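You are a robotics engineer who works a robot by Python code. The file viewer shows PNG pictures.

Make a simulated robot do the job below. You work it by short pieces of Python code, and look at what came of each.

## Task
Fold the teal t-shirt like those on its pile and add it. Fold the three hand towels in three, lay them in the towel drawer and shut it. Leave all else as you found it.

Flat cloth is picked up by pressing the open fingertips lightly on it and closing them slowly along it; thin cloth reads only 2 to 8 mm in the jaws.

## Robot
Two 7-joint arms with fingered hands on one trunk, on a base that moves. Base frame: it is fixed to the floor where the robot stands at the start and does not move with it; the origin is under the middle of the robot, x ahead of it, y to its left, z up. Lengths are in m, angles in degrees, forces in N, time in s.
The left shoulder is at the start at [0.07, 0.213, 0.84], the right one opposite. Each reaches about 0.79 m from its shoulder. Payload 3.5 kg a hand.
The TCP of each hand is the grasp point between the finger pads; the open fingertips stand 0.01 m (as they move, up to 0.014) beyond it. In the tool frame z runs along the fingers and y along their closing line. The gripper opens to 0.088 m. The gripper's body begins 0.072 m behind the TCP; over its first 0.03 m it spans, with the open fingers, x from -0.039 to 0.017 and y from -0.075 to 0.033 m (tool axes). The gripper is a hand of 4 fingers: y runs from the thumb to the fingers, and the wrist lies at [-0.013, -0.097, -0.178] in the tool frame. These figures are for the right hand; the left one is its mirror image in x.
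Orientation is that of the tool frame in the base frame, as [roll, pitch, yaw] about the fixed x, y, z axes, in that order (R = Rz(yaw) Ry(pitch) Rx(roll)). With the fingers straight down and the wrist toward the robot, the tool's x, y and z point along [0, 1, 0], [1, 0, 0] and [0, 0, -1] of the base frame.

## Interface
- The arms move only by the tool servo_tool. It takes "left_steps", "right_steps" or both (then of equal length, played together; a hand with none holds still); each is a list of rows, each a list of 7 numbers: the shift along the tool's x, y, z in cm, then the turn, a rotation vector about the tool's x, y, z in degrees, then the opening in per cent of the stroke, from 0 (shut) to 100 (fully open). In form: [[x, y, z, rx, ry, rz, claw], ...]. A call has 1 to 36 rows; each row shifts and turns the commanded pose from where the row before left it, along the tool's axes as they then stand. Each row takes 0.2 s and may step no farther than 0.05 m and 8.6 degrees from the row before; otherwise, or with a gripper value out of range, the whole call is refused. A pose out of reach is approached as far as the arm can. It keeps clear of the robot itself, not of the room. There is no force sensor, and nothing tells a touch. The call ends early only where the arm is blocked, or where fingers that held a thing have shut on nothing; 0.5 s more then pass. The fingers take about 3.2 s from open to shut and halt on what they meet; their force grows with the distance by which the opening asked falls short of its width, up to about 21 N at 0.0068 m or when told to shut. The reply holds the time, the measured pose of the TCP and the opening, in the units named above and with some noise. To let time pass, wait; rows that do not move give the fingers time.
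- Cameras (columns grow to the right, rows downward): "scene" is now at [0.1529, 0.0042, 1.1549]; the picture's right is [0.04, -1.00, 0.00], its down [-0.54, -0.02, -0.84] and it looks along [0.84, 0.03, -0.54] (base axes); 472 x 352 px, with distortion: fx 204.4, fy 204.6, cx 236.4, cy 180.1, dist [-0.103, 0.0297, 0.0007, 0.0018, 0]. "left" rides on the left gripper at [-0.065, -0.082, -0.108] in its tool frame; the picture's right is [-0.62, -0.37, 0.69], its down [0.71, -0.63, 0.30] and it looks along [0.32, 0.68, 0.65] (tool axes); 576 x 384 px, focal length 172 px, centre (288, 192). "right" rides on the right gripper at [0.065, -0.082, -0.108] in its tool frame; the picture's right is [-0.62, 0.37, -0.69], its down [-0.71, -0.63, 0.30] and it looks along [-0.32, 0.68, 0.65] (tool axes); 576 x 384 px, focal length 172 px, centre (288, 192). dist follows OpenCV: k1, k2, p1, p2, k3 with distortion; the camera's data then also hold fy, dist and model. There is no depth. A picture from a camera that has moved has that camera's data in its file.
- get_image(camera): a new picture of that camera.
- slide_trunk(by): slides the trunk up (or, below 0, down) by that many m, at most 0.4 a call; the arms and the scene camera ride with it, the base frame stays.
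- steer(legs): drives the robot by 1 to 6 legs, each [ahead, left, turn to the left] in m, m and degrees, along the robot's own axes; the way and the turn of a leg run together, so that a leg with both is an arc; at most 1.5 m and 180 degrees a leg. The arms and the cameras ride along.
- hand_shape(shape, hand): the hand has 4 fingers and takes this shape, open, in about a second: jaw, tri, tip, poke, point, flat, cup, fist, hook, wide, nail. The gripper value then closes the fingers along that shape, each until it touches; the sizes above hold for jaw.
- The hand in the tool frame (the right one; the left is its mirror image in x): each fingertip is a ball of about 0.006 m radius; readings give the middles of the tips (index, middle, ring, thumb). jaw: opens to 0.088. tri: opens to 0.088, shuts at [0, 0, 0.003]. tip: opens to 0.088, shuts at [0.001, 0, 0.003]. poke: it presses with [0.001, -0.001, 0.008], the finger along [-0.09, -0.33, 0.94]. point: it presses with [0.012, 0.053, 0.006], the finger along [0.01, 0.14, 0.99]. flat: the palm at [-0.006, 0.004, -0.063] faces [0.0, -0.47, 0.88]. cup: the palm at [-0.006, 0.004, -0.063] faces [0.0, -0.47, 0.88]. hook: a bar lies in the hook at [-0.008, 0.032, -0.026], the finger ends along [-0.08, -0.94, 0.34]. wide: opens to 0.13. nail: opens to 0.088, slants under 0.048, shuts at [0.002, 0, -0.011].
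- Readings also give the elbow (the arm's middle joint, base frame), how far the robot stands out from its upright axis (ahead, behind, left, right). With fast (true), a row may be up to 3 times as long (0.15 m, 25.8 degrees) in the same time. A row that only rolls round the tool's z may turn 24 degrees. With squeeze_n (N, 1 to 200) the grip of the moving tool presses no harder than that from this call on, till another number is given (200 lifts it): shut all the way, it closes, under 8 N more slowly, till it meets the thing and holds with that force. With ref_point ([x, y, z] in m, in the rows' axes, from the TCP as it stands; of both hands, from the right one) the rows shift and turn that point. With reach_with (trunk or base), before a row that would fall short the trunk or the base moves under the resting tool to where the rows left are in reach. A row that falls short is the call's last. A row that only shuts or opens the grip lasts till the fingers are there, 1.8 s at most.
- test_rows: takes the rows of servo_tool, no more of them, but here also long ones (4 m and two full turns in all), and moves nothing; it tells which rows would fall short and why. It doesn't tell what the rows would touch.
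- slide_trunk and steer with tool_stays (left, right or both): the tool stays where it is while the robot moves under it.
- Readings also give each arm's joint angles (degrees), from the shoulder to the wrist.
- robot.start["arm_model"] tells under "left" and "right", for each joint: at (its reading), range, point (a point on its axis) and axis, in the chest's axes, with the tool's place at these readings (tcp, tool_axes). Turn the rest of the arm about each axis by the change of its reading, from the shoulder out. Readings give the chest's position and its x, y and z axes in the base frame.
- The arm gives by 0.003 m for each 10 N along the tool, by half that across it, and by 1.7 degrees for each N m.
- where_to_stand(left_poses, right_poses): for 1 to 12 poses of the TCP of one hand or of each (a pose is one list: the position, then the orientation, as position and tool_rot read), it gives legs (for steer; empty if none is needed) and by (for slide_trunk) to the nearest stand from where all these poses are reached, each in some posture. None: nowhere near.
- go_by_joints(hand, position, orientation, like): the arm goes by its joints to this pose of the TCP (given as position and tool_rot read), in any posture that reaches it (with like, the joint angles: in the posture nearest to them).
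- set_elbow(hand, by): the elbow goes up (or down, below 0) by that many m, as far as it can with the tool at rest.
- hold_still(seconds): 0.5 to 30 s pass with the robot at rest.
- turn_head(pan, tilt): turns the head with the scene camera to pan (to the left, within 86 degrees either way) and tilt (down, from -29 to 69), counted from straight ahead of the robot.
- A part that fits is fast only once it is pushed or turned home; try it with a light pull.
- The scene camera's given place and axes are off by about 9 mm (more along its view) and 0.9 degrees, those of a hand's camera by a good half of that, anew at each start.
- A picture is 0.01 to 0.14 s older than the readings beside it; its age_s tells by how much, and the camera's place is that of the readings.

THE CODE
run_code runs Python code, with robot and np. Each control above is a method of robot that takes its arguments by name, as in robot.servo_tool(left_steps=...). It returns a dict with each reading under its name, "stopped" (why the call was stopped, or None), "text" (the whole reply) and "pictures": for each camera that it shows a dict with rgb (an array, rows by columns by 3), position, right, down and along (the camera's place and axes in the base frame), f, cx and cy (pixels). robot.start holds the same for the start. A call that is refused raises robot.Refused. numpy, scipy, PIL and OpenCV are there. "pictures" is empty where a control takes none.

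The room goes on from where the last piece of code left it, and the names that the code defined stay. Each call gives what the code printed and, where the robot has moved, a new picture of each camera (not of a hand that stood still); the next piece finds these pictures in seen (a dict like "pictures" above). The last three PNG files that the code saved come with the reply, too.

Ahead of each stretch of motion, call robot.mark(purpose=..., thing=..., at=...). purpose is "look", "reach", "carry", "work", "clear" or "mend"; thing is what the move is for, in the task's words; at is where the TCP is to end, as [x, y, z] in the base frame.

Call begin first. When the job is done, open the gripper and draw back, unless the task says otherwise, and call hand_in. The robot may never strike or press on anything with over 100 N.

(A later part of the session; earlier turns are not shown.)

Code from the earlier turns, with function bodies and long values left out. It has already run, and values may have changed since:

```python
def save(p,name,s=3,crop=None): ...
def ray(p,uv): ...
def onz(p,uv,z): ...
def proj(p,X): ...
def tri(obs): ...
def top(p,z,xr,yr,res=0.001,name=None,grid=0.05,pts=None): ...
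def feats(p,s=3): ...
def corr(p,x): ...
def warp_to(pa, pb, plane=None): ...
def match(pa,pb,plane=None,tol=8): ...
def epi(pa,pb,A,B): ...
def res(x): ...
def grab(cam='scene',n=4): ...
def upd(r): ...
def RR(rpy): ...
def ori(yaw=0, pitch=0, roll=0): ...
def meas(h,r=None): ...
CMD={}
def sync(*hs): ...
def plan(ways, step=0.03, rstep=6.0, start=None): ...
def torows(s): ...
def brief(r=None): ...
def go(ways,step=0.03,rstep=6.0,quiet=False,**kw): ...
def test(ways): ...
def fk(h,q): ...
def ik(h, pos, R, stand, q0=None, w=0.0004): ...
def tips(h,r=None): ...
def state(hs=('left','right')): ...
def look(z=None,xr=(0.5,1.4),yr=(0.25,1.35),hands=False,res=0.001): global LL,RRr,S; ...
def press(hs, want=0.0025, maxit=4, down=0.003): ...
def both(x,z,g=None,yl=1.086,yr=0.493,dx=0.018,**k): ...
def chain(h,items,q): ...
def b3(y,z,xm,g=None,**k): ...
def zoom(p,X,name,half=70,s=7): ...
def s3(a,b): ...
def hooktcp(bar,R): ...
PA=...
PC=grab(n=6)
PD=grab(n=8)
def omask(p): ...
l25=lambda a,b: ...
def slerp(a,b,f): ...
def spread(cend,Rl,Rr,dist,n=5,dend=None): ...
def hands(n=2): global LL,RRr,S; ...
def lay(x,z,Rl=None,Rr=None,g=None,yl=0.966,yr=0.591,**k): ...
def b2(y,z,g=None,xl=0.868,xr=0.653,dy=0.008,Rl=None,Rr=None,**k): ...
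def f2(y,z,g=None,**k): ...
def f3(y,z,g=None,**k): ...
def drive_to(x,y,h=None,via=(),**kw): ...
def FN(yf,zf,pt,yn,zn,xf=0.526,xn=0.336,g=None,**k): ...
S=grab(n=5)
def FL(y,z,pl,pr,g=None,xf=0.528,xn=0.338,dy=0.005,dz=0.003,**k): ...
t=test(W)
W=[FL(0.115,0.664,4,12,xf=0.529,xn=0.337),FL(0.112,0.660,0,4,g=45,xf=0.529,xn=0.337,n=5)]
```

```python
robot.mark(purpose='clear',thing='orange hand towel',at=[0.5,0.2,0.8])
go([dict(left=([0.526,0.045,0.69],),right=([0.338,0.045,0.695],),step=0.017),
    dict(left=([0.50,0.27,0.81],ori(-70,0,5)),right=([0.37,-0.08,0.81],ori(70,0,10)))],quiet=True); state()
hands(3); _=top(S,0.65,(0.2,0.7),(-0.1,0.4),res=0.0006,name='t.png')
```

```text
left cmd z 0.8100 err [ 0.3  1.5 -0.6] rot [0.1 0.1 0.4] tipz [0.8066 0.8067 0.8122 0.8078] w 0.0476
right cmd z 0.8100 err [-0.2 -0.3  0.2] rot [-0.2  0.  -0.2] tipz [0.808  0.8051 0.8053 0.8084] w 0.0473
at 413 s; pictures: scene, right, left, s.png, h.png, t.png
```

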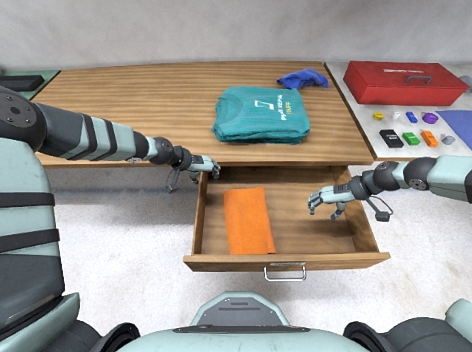

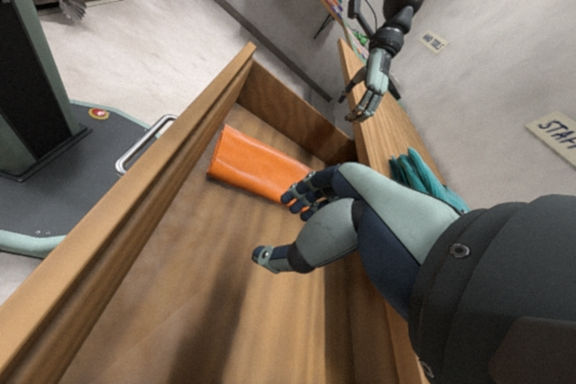

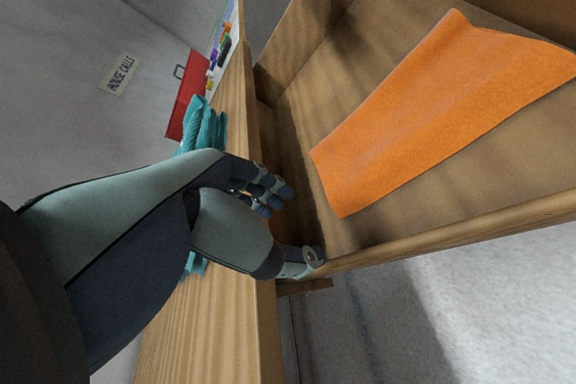

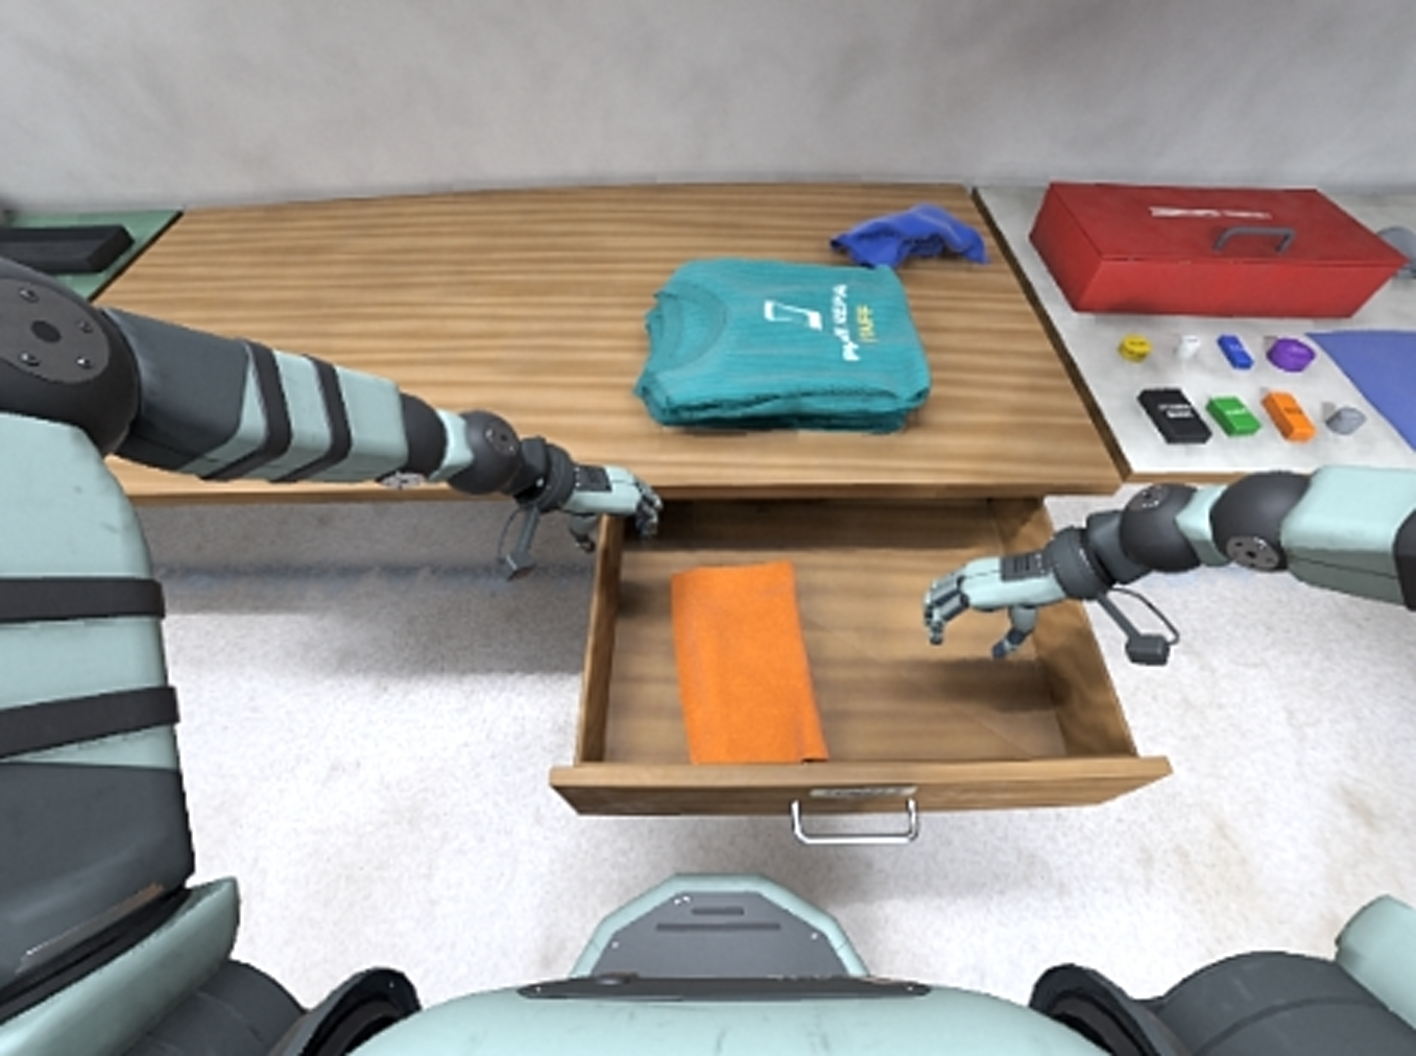

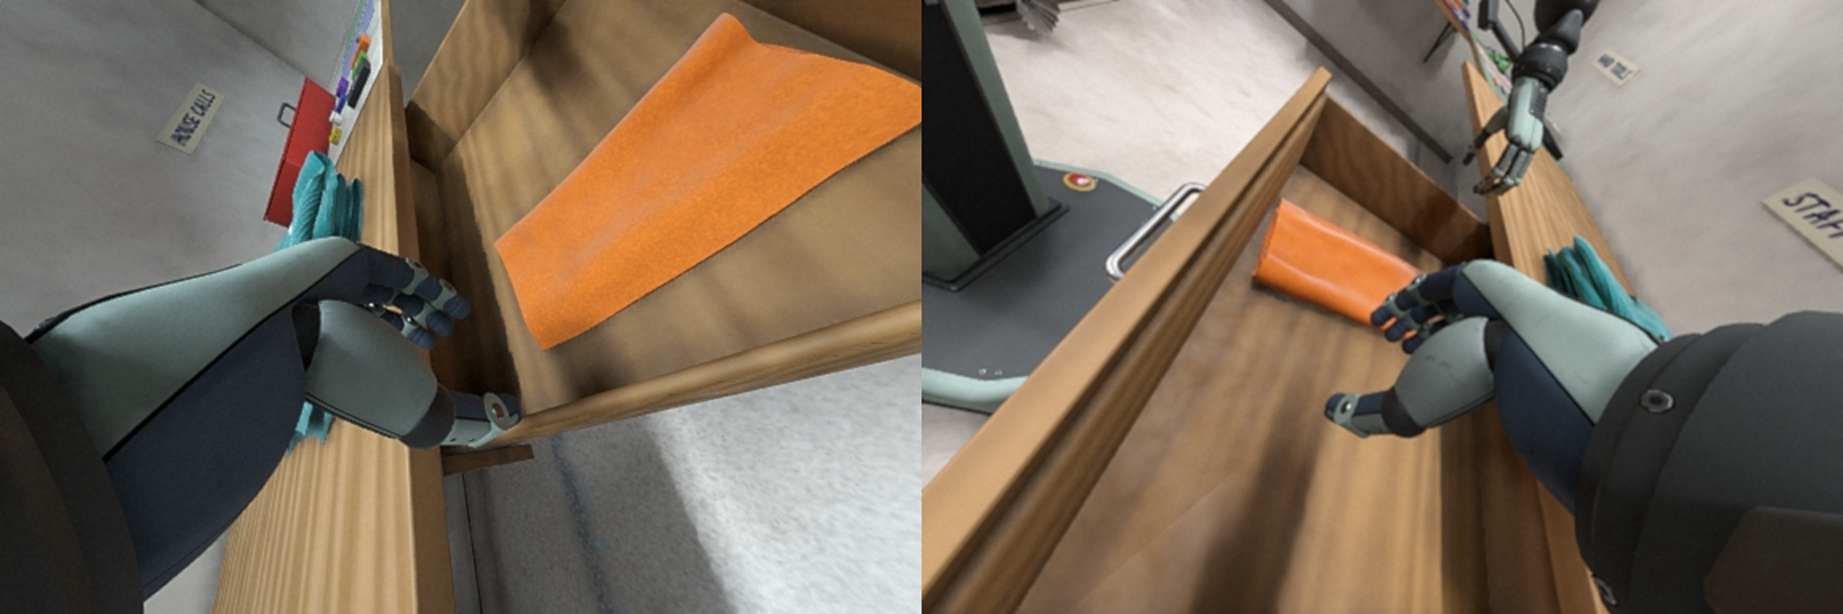

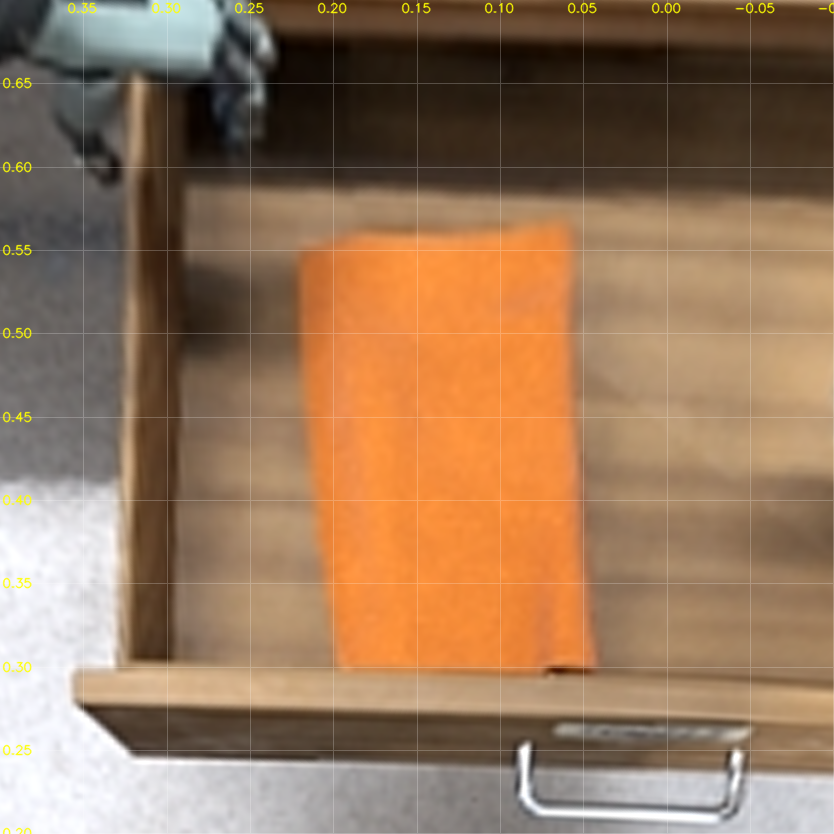

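```python
import os
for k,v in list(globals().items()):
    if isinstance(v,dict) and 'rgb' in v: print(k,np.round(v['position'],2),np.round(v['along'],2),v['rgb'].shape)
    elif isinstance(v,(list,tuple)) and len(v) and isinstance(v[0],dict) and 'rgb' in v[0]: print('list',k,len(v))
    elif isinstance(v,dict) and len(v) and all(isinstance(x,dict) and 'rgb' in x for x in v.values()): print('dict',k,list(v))
print(os.getcwd(),sorted(os.listdir('.')))
save(robot.start['pictures']['scene'],'a.png',3)
```

```text
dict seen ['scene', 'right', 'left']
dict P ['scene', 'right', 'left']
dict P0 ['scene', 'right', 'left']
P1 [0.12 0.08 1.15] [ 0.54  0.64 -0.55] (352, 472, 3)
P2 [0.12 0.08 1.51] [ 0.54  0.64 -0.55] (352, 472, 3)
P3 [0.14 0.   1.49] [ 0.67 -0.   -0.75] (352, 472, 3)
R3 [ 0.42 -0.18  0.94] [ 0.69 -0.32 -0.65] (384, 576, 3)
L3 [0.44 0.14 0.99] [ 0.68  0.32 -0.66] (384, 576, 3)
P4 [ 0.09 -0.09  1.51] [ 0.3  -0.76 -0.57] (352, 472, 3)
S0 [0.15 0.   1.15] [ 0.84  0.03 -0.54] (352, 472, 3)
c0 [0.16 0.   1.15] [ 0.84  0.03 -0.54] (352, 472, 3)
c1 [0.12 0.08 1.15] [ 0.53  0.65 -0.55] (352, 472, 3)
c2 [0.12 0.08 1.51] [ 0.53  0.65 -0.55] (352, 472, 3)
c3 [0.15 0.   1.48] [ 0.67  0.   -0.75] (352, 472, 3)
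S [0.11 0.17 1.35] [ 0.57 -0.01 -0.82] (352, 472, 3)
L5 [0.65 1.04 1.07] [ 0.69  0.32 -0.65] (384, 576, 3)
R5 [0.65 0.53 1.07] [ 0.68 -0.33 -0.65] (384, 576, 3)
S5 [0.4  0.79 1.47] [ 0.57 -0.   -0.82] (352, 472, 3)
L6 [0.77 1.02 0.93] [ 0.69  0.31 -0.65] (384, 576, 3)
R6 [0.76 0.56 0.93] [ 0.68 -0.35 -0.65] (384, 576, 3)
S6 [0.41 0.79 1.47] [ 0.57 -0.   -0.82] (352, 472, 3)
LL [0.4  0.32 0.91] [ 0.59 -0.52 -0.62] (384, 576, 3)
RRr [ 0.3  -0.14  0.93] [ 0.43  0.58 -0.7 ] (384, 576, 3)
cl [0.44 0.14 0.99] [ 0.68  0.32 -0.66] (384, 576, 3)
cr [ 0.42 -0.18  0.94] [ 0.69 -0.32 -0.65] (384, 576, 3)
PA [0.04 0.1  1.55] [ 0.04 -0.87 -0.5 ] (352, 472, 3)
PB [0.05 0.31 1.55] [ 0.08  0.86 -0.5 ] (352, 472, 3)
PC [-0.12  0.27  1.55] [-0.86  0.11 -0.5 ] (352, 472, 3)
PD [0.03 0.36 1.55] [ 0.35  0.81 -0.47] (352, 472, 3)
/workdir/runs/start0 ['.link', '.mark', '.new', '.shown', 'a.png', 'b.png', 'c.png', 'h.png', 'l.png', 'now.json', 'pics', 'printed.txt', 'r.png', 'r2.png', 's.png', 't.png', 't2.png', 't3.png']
at 413 s; pictures: a.png
```

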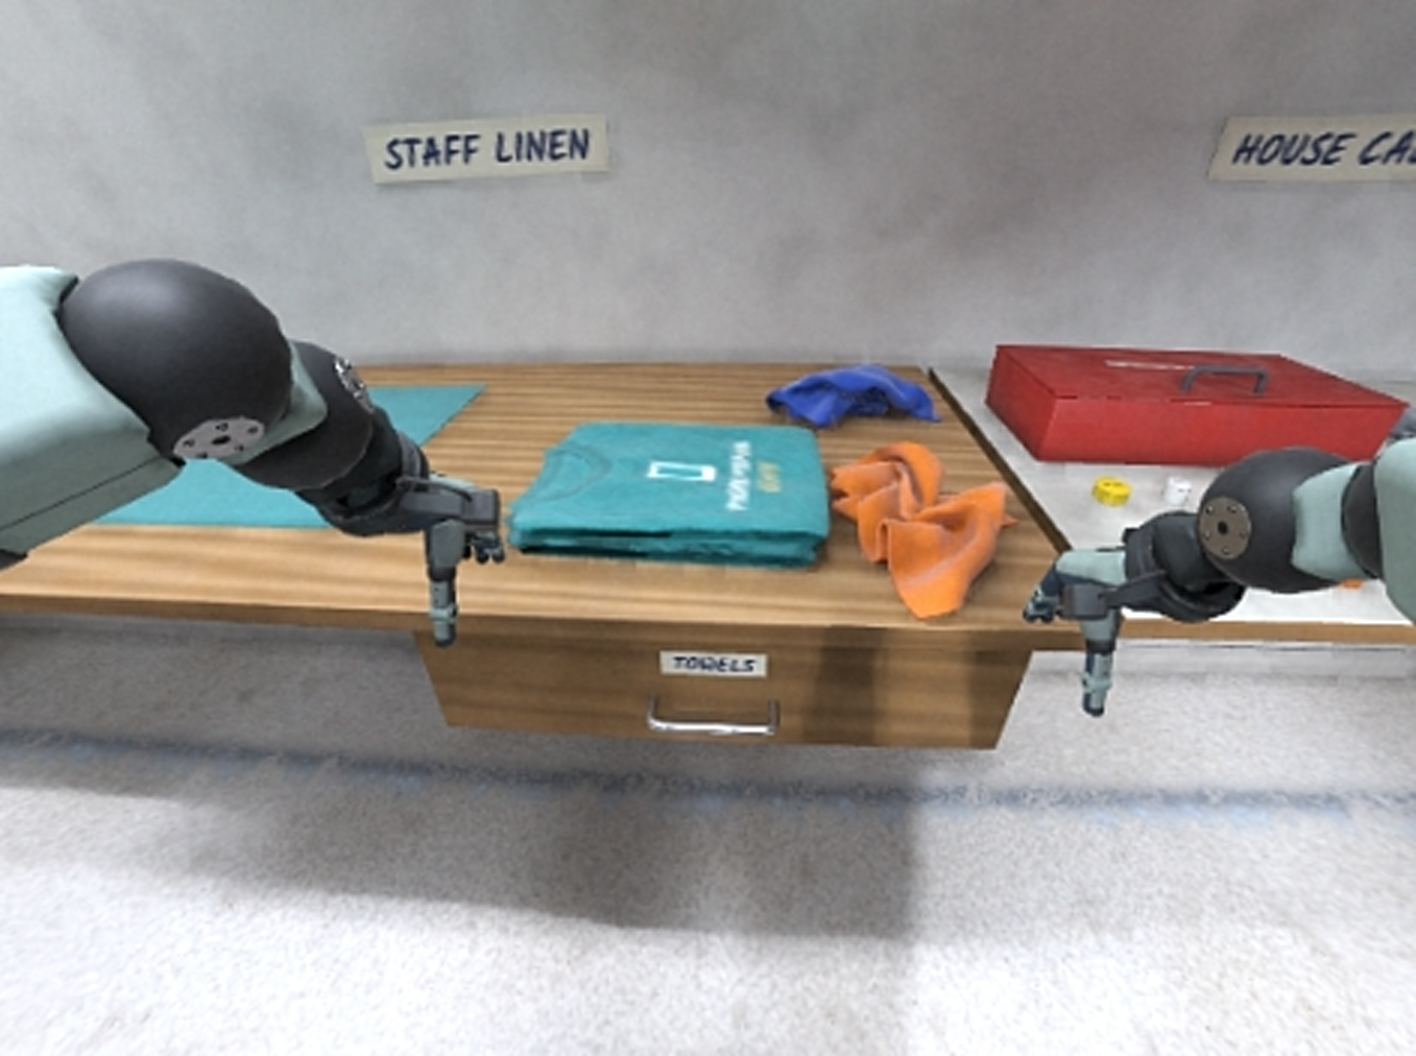

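```python
save(PA,'a.png',3); save(PD,'b.png',3); save(PC,'c.png',3)
```

```text
at 413 s; pictures: a.png, b.png, c.png
```

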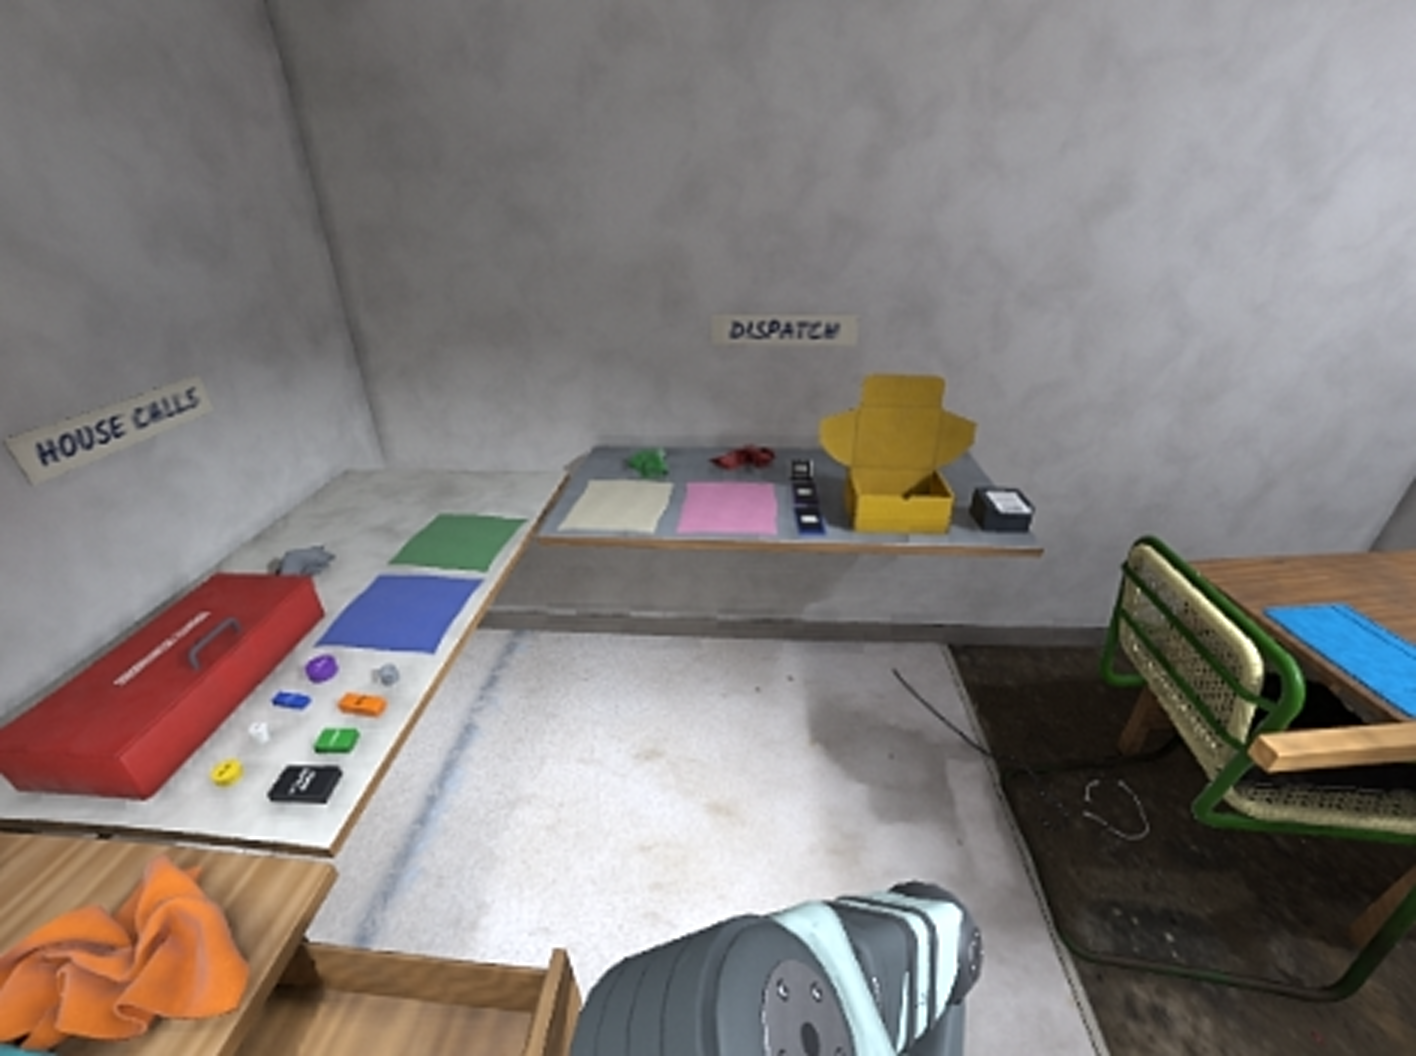

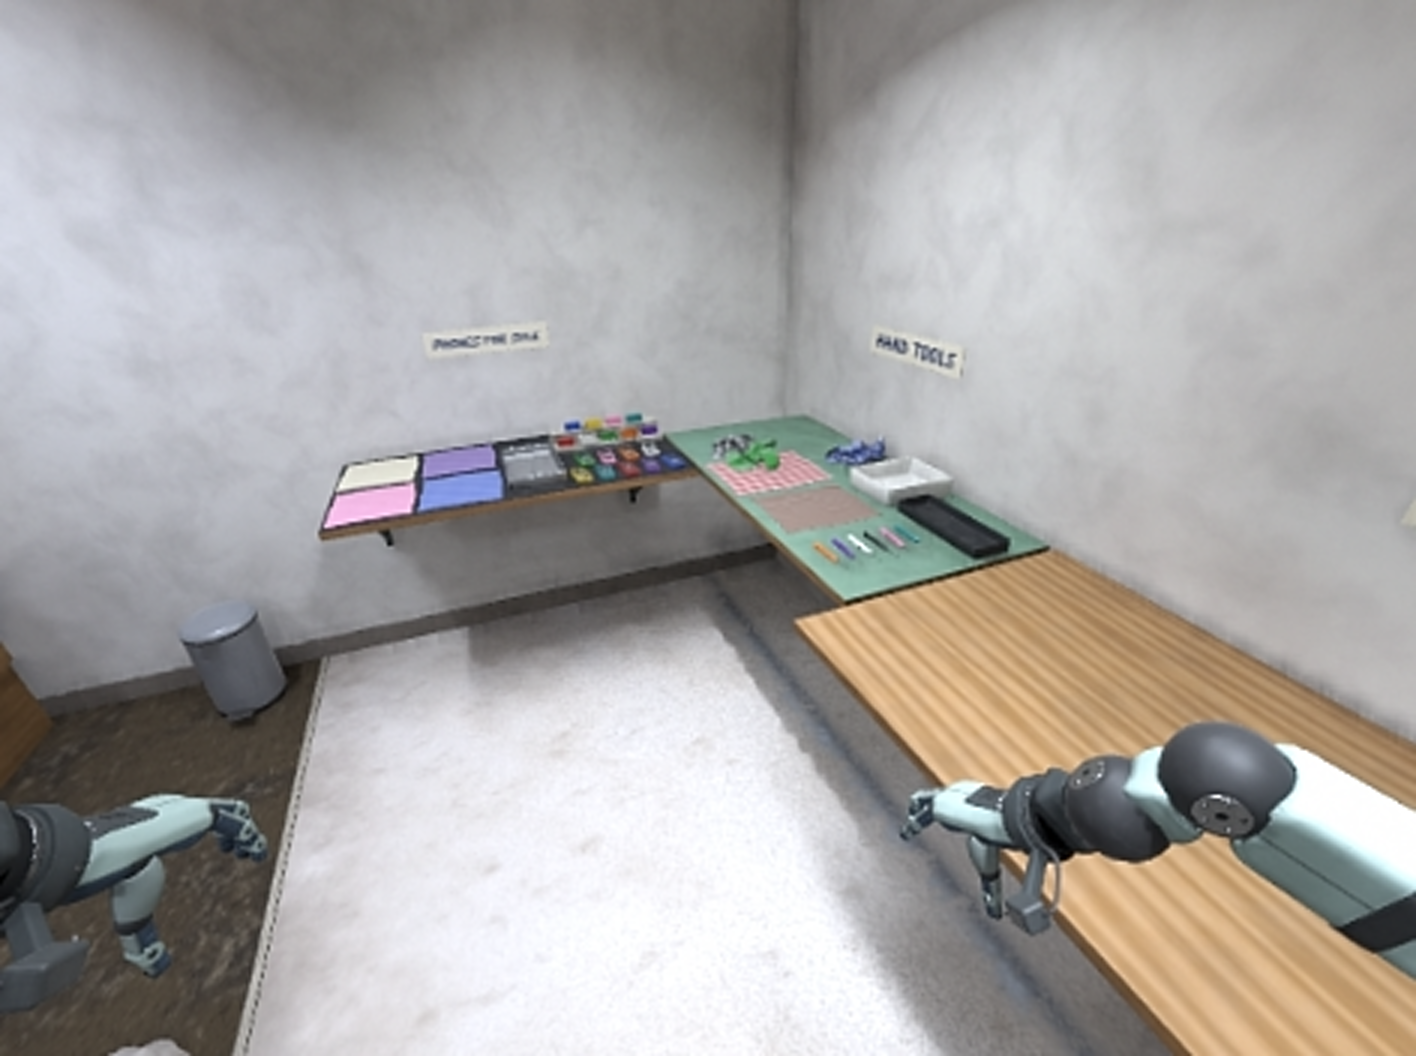

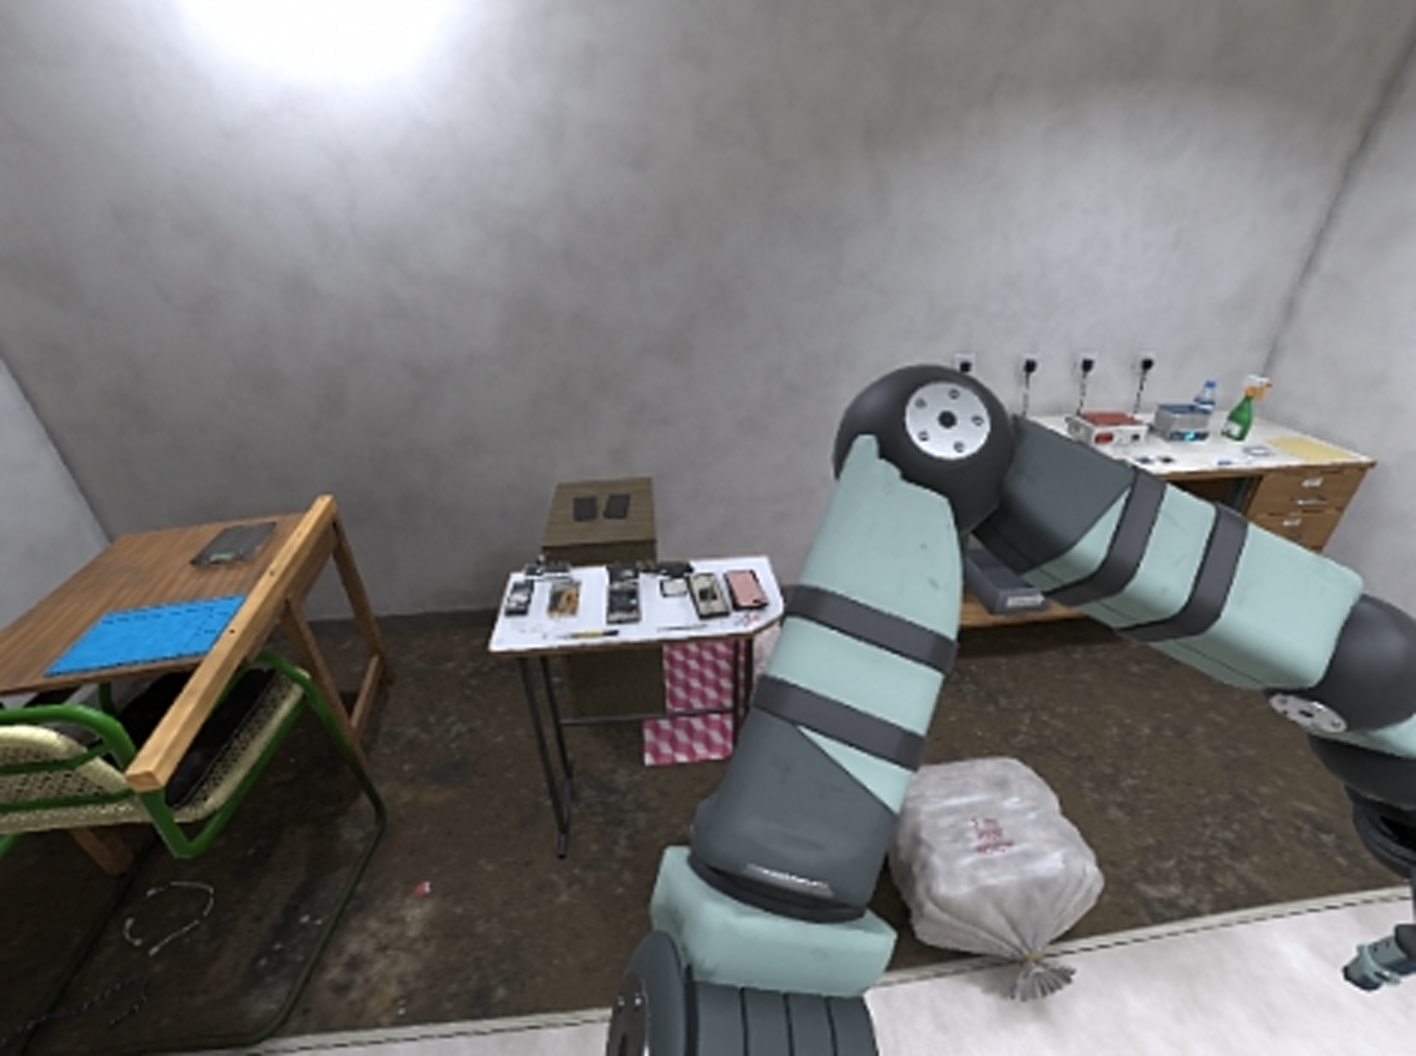

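```python
robot.mark(purpose='carry',thing='orange hand towel',at=[0.425,0.188,0.654])
go([dict(left=([0.42,0.40,0.90],ori(-50,10,0)),right=([0.425,0.127,0.70],ori(92,0,0),75)),
    dict(right=([0.425,0.127,0.654],),step=0.012)],quiet=True); state(('right',))
press(('right',),want=0.002,maxit=2)
z=CMD['right'][0][2]
go([dict(right=([0.43,0.188,z],ori(87,0,0)),step=0.008)],quiet=True); state(('right',))
robot.mark(purpose='clear',thing='orange hand towel',at=[0.40,0.0,0.82])
go([dict(right=([0.43,0.188,0.69],),step=0.017),dict(right=([0.40,-0.03,0.84],ori(50,10,0)))],quiet=True)
hands(3); _=top(S,0.65,(0.2,0.7),(-0.3,0.4),res=0.0006,name='t.png')
```

```text
right cmd z 0.6540 err [-1.   1.1  2.7] rot [-0.3 -0.2 -0. ] tipz [0.654  0.6531 0.6572 0.6545] w 0.065
right cmd z 0.6540 err [-1.   1.1  2.7] rot [-0.3 -0.2 -0. ] tipz [0.654  0.6531 0.6572 0.6545] w 0.065
right cmd z 0.6540 err [-0.5  0.4  2.3] rot [-0.2 -0.3 -0.2] tipz [0.653  0.6538 0.6564 0.6543] w 0.0482
at 422 s; pictures: scene, right, left, s.png, h.png, t.png
```

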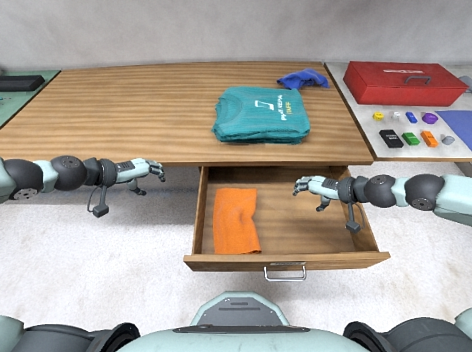

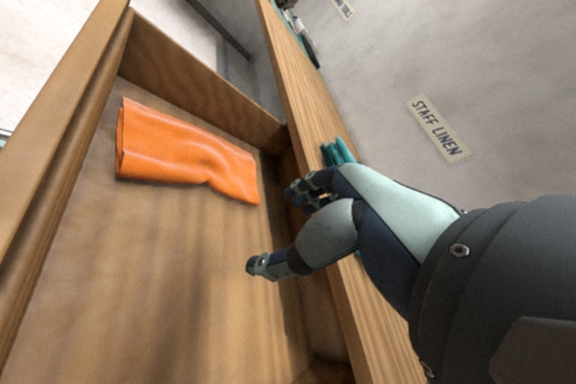

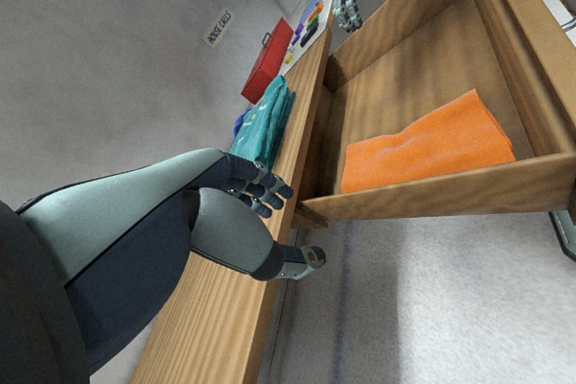

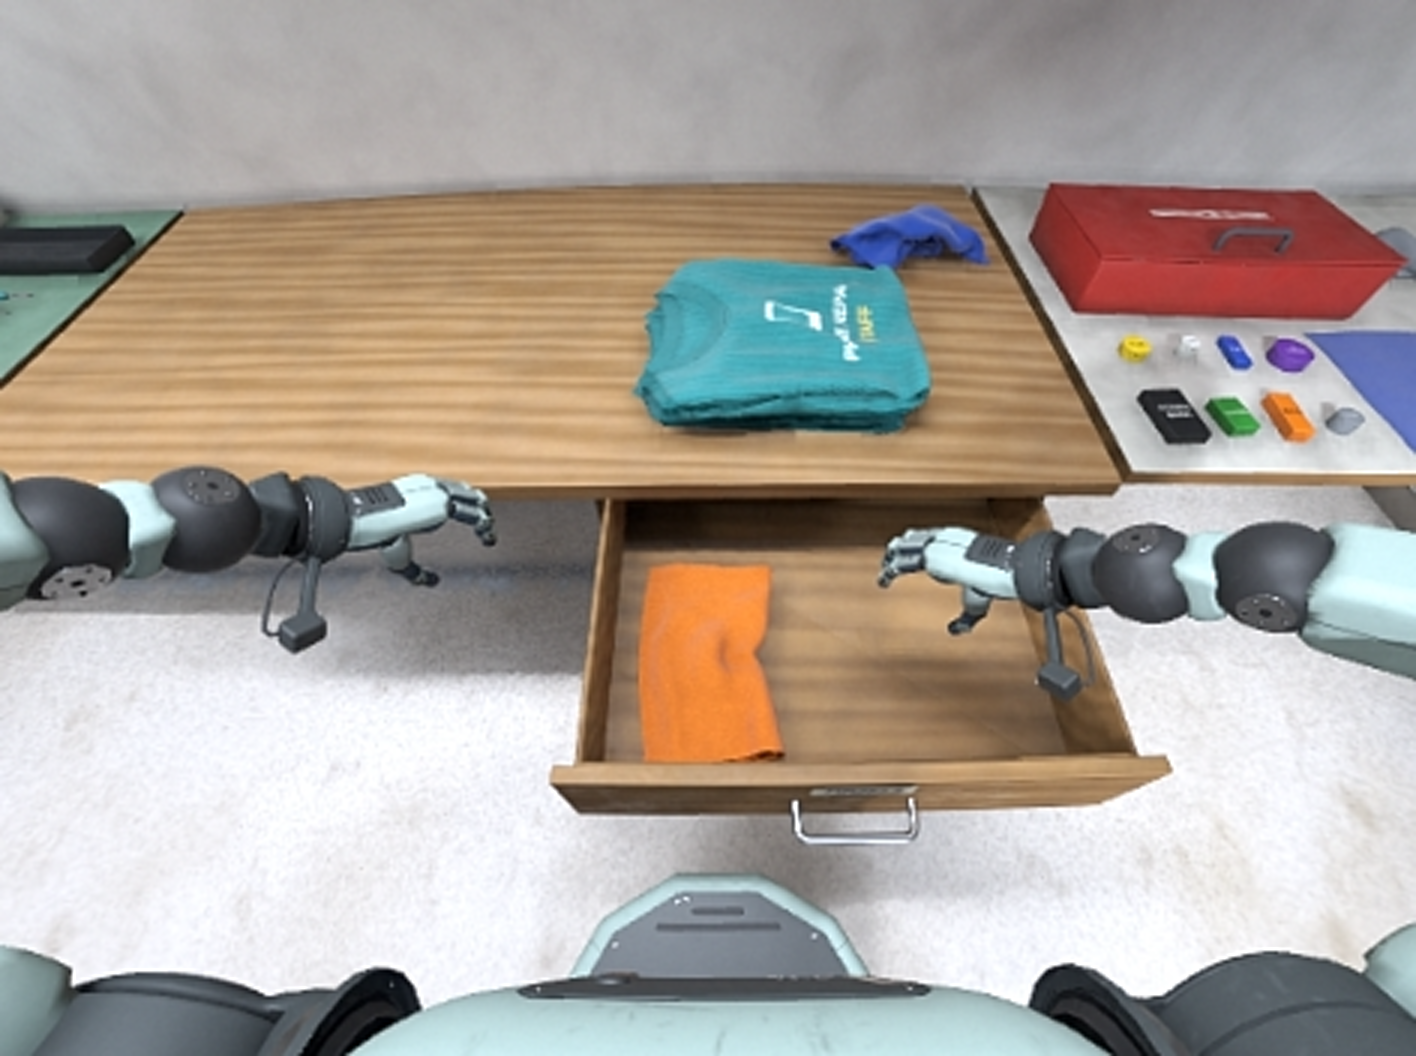

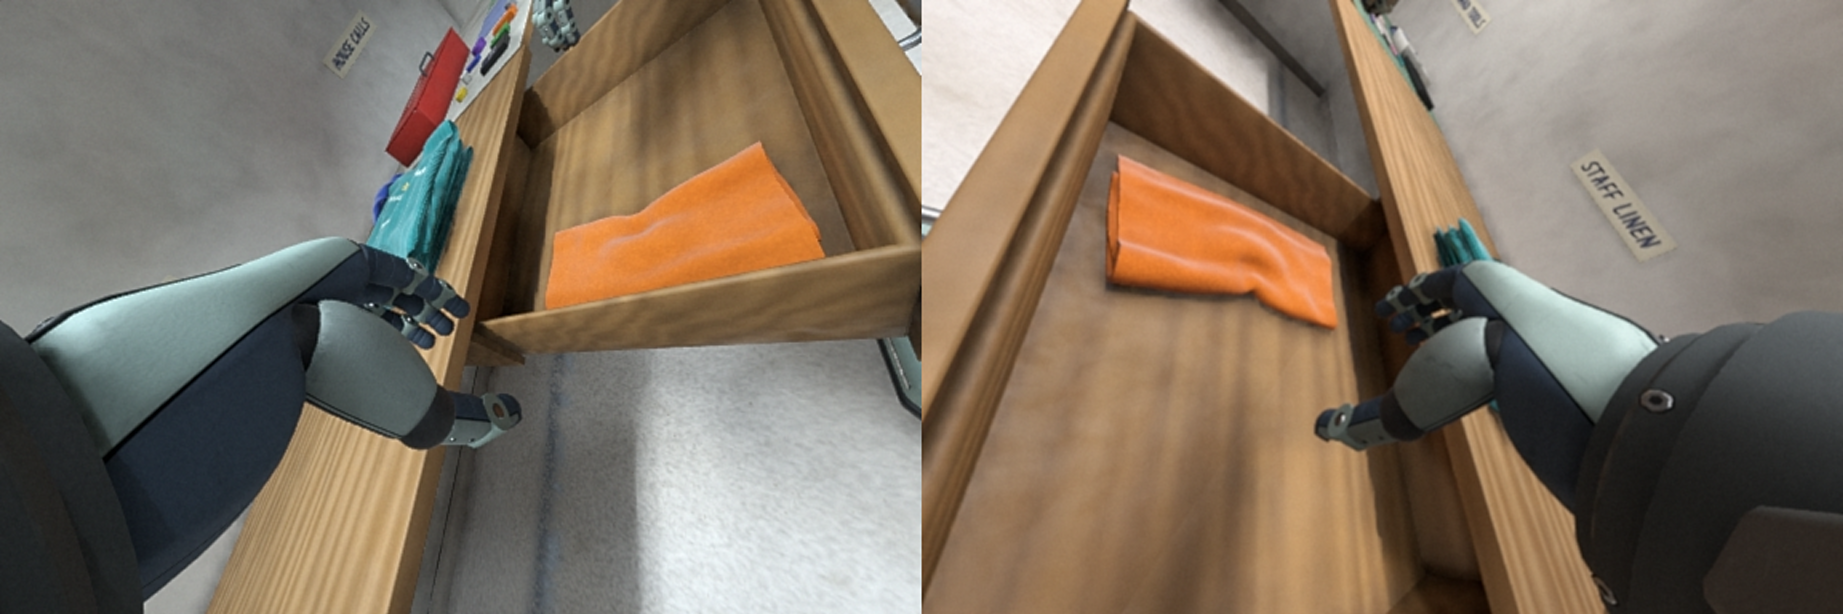

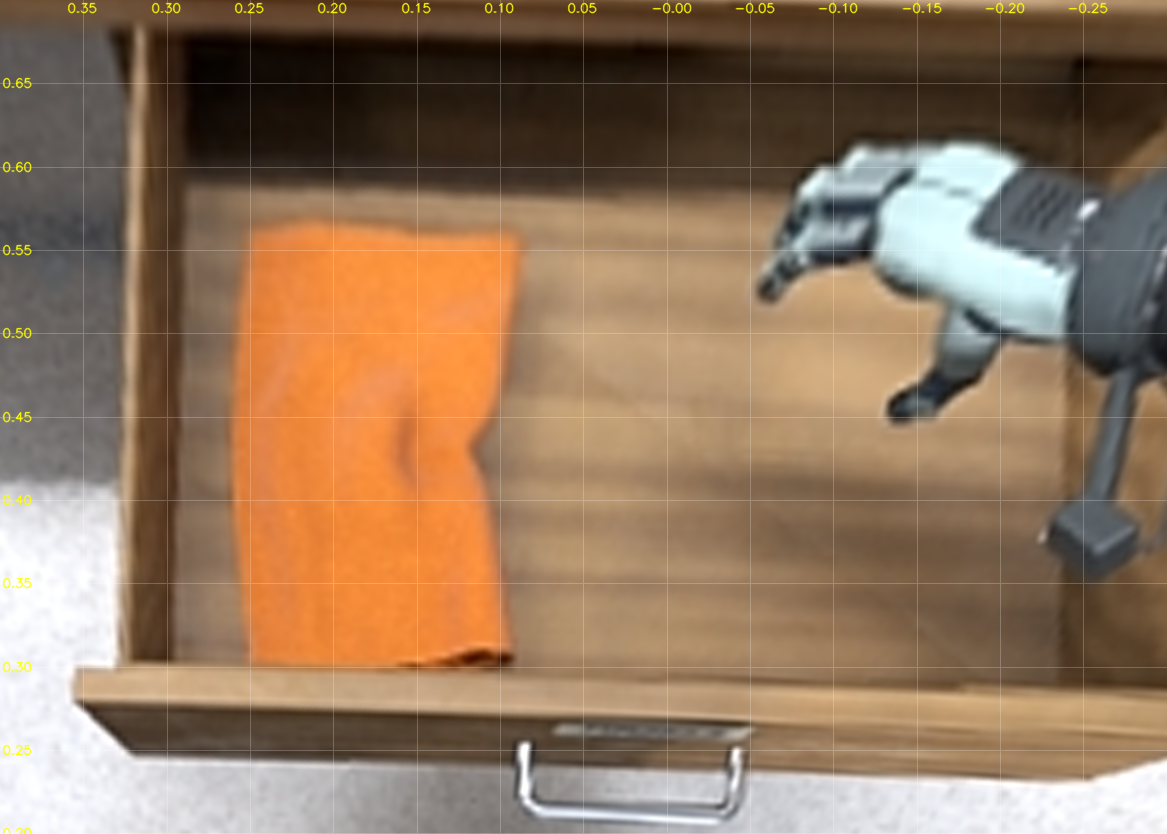

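```python
robot.mark(purpose='mend',thing='orange hand towel',at=[0.433,0.113,0.655])
go([dict(right=([0.428,0.138,0.70],ori(88,0,0),8)),dict(right=([0.428,0.138,0.655],),step=0.012),
    dict(right=([0.428,0.116,0.655],),step=0.006)],quiet=True); state(('right',))
robot.mark(purpose='clear',thing='orange hand towel',at=[0.40,-0.03,0.86])
go([dict(right=([0.428,0.114,0.69],),step=0.017),dict(right=([0.40,-0.05,0.88],ori(45,15,0),60))],quiet=True)
hands(3); _=top(S,0.65,(0.2,0.7),(-0.3,0.4),res=0.0006,name='t.png')
```

```text
right cmd z 0.6550 err [-0.7  0.5  1.6] rot [-0.2 -0.1 -0.2] tipz [0.6537 0.6534 0.6563 0.6562] w 0.0048
at 429 s; pictures: scene, right, s.png, h.png, t.png
```

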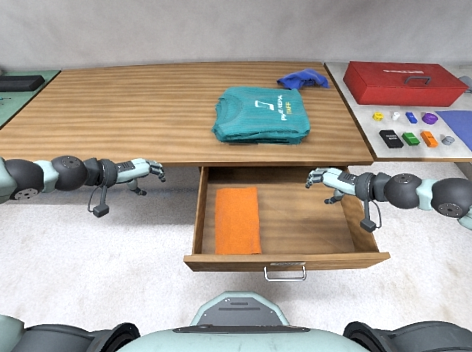

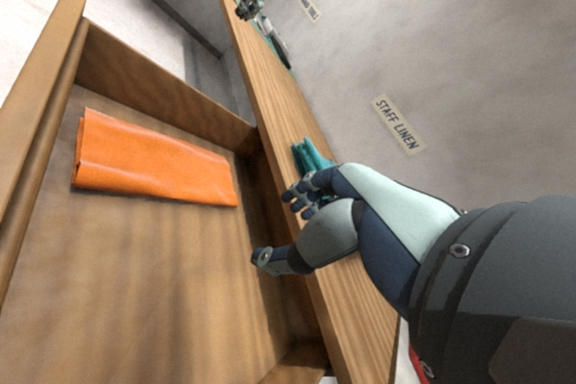

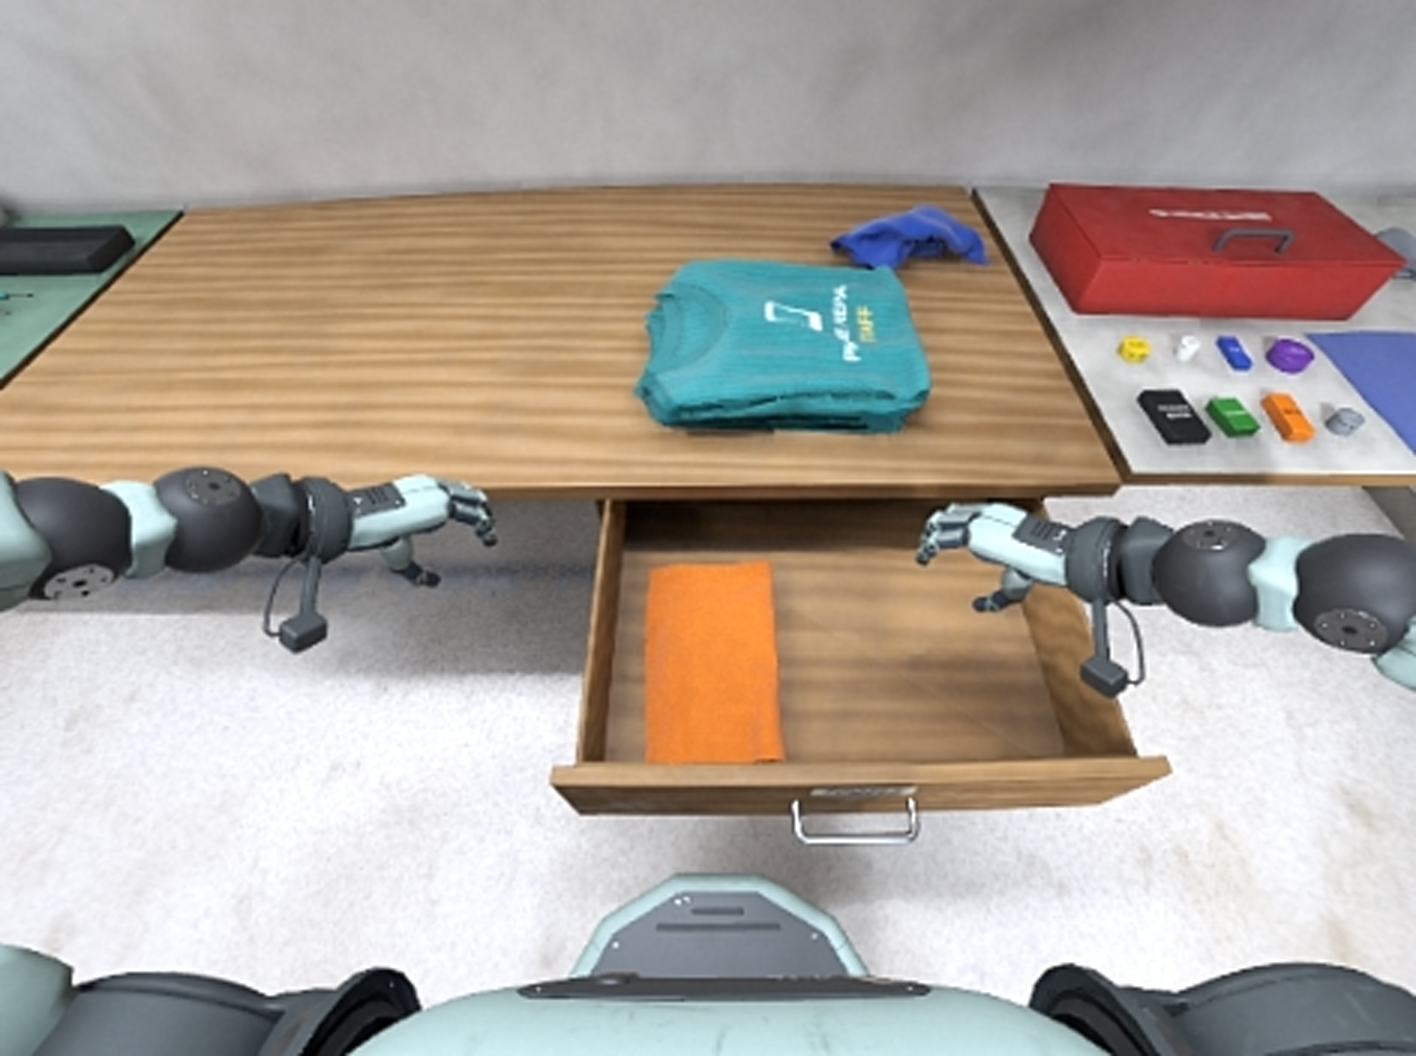

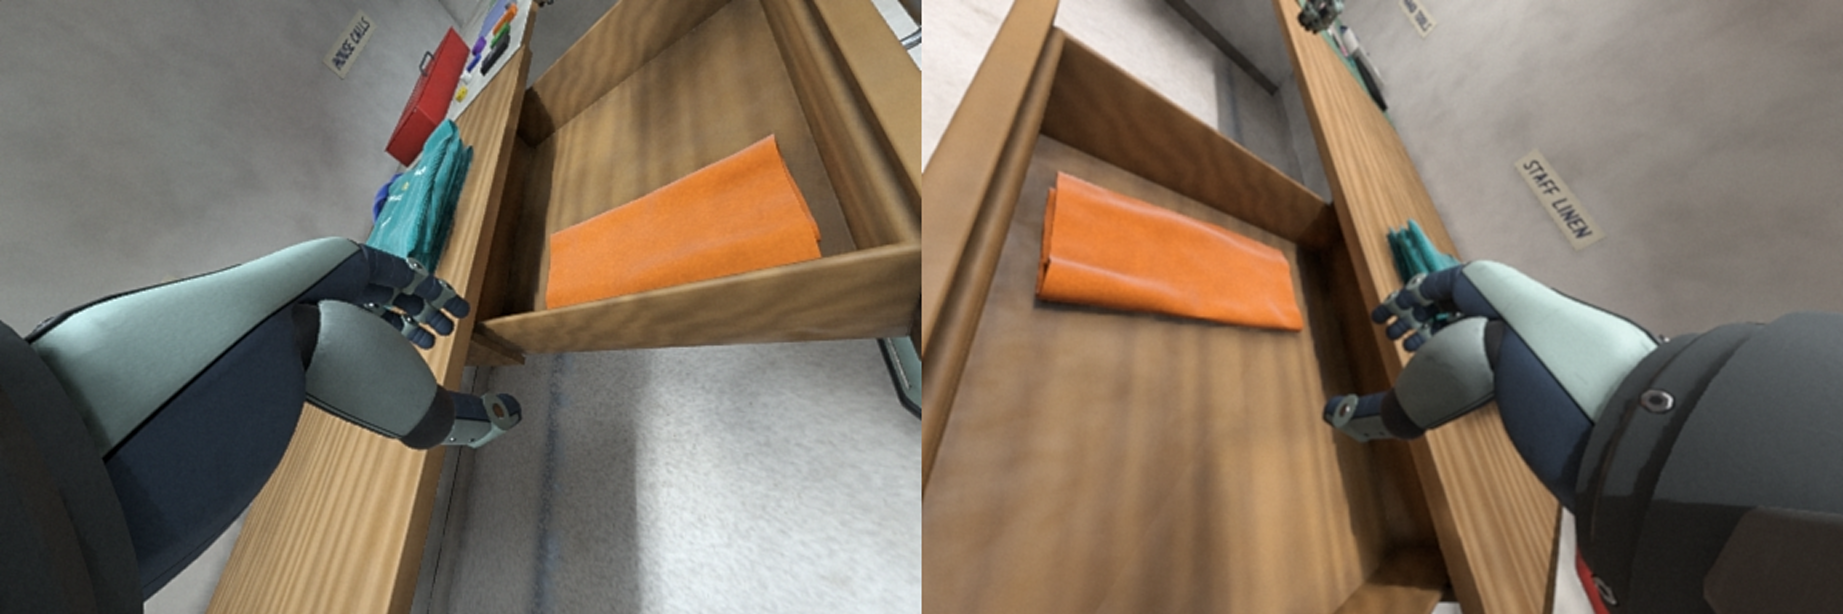

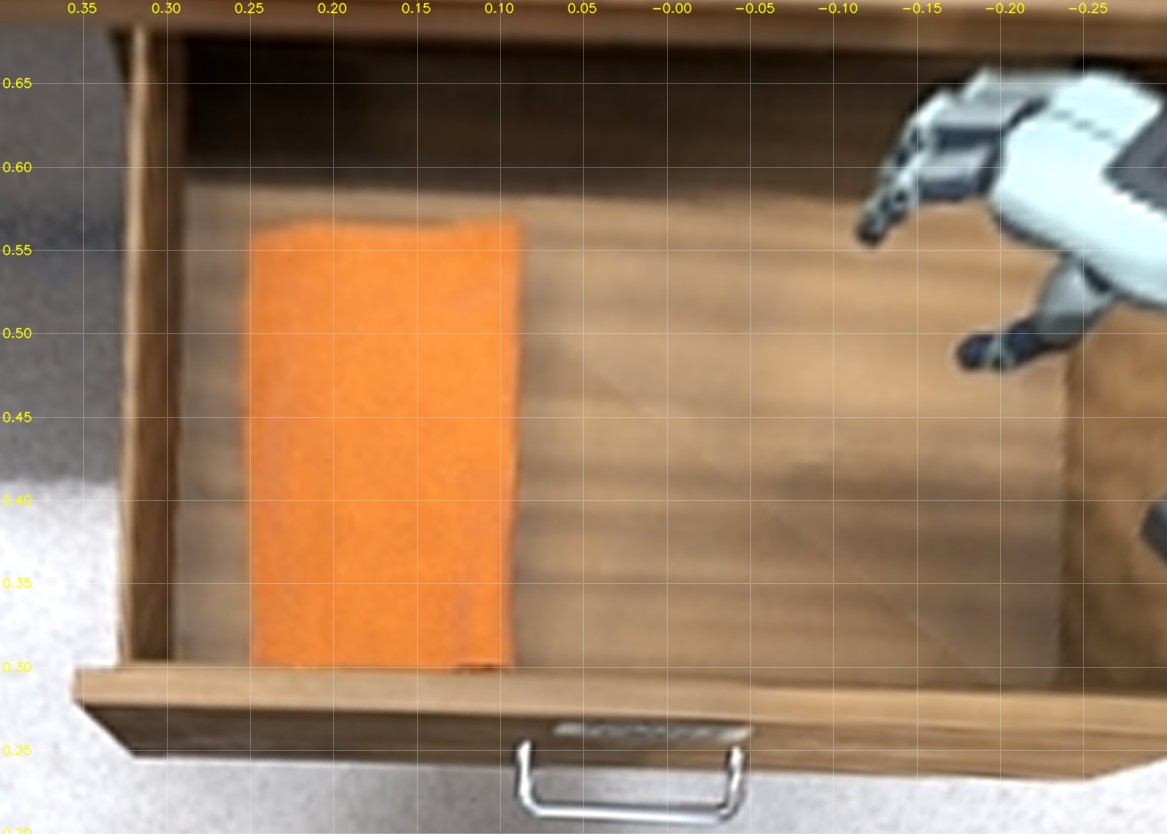

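```python
robot.mark(purpose='reach',thing='blue hand towel',at=[1.045,-0.30,0.82])
upd(robot.slide_trunk(by=0.15)); sync()
r=drive_to(0.43,-0.51,via=[(0.16,-0.49)])
look(z=0.82,xr=(0.85,1.3),yr=(-0.45,0.05),hands=True,res=0.0005)
```

```text
legs [[0.198, -0.663, 0.0], [0.27, -0.013, 0.0]]
left [0.8792, -0.2828, 1.0488] [170.0, 0.3, 40.6] w 0.0476 err mm [0. 0. 0.] q [158.8, 42.7, -9.1, 125.3, -12.0, -11.3, -76.7] elb [0.6119, -0.0968, 1.4159]
right [0.8637, -0.7347, 1.03] [164.8, 0.1, 135.9] w 0.0507 err mm [0. 0. 0.] q [154.1, 77.9, 16.2, 130.7, 23.0, -1.7, -89.4] elb [0.557, -1.0128, 1.277]
t 437.5 base [0.4337, -0.5125, -0.3] chest [0.4384, -0.5127, 1.2266] stopped None
at 437 s; pictures: scene, right, left, s.png, t.png, h.png
```

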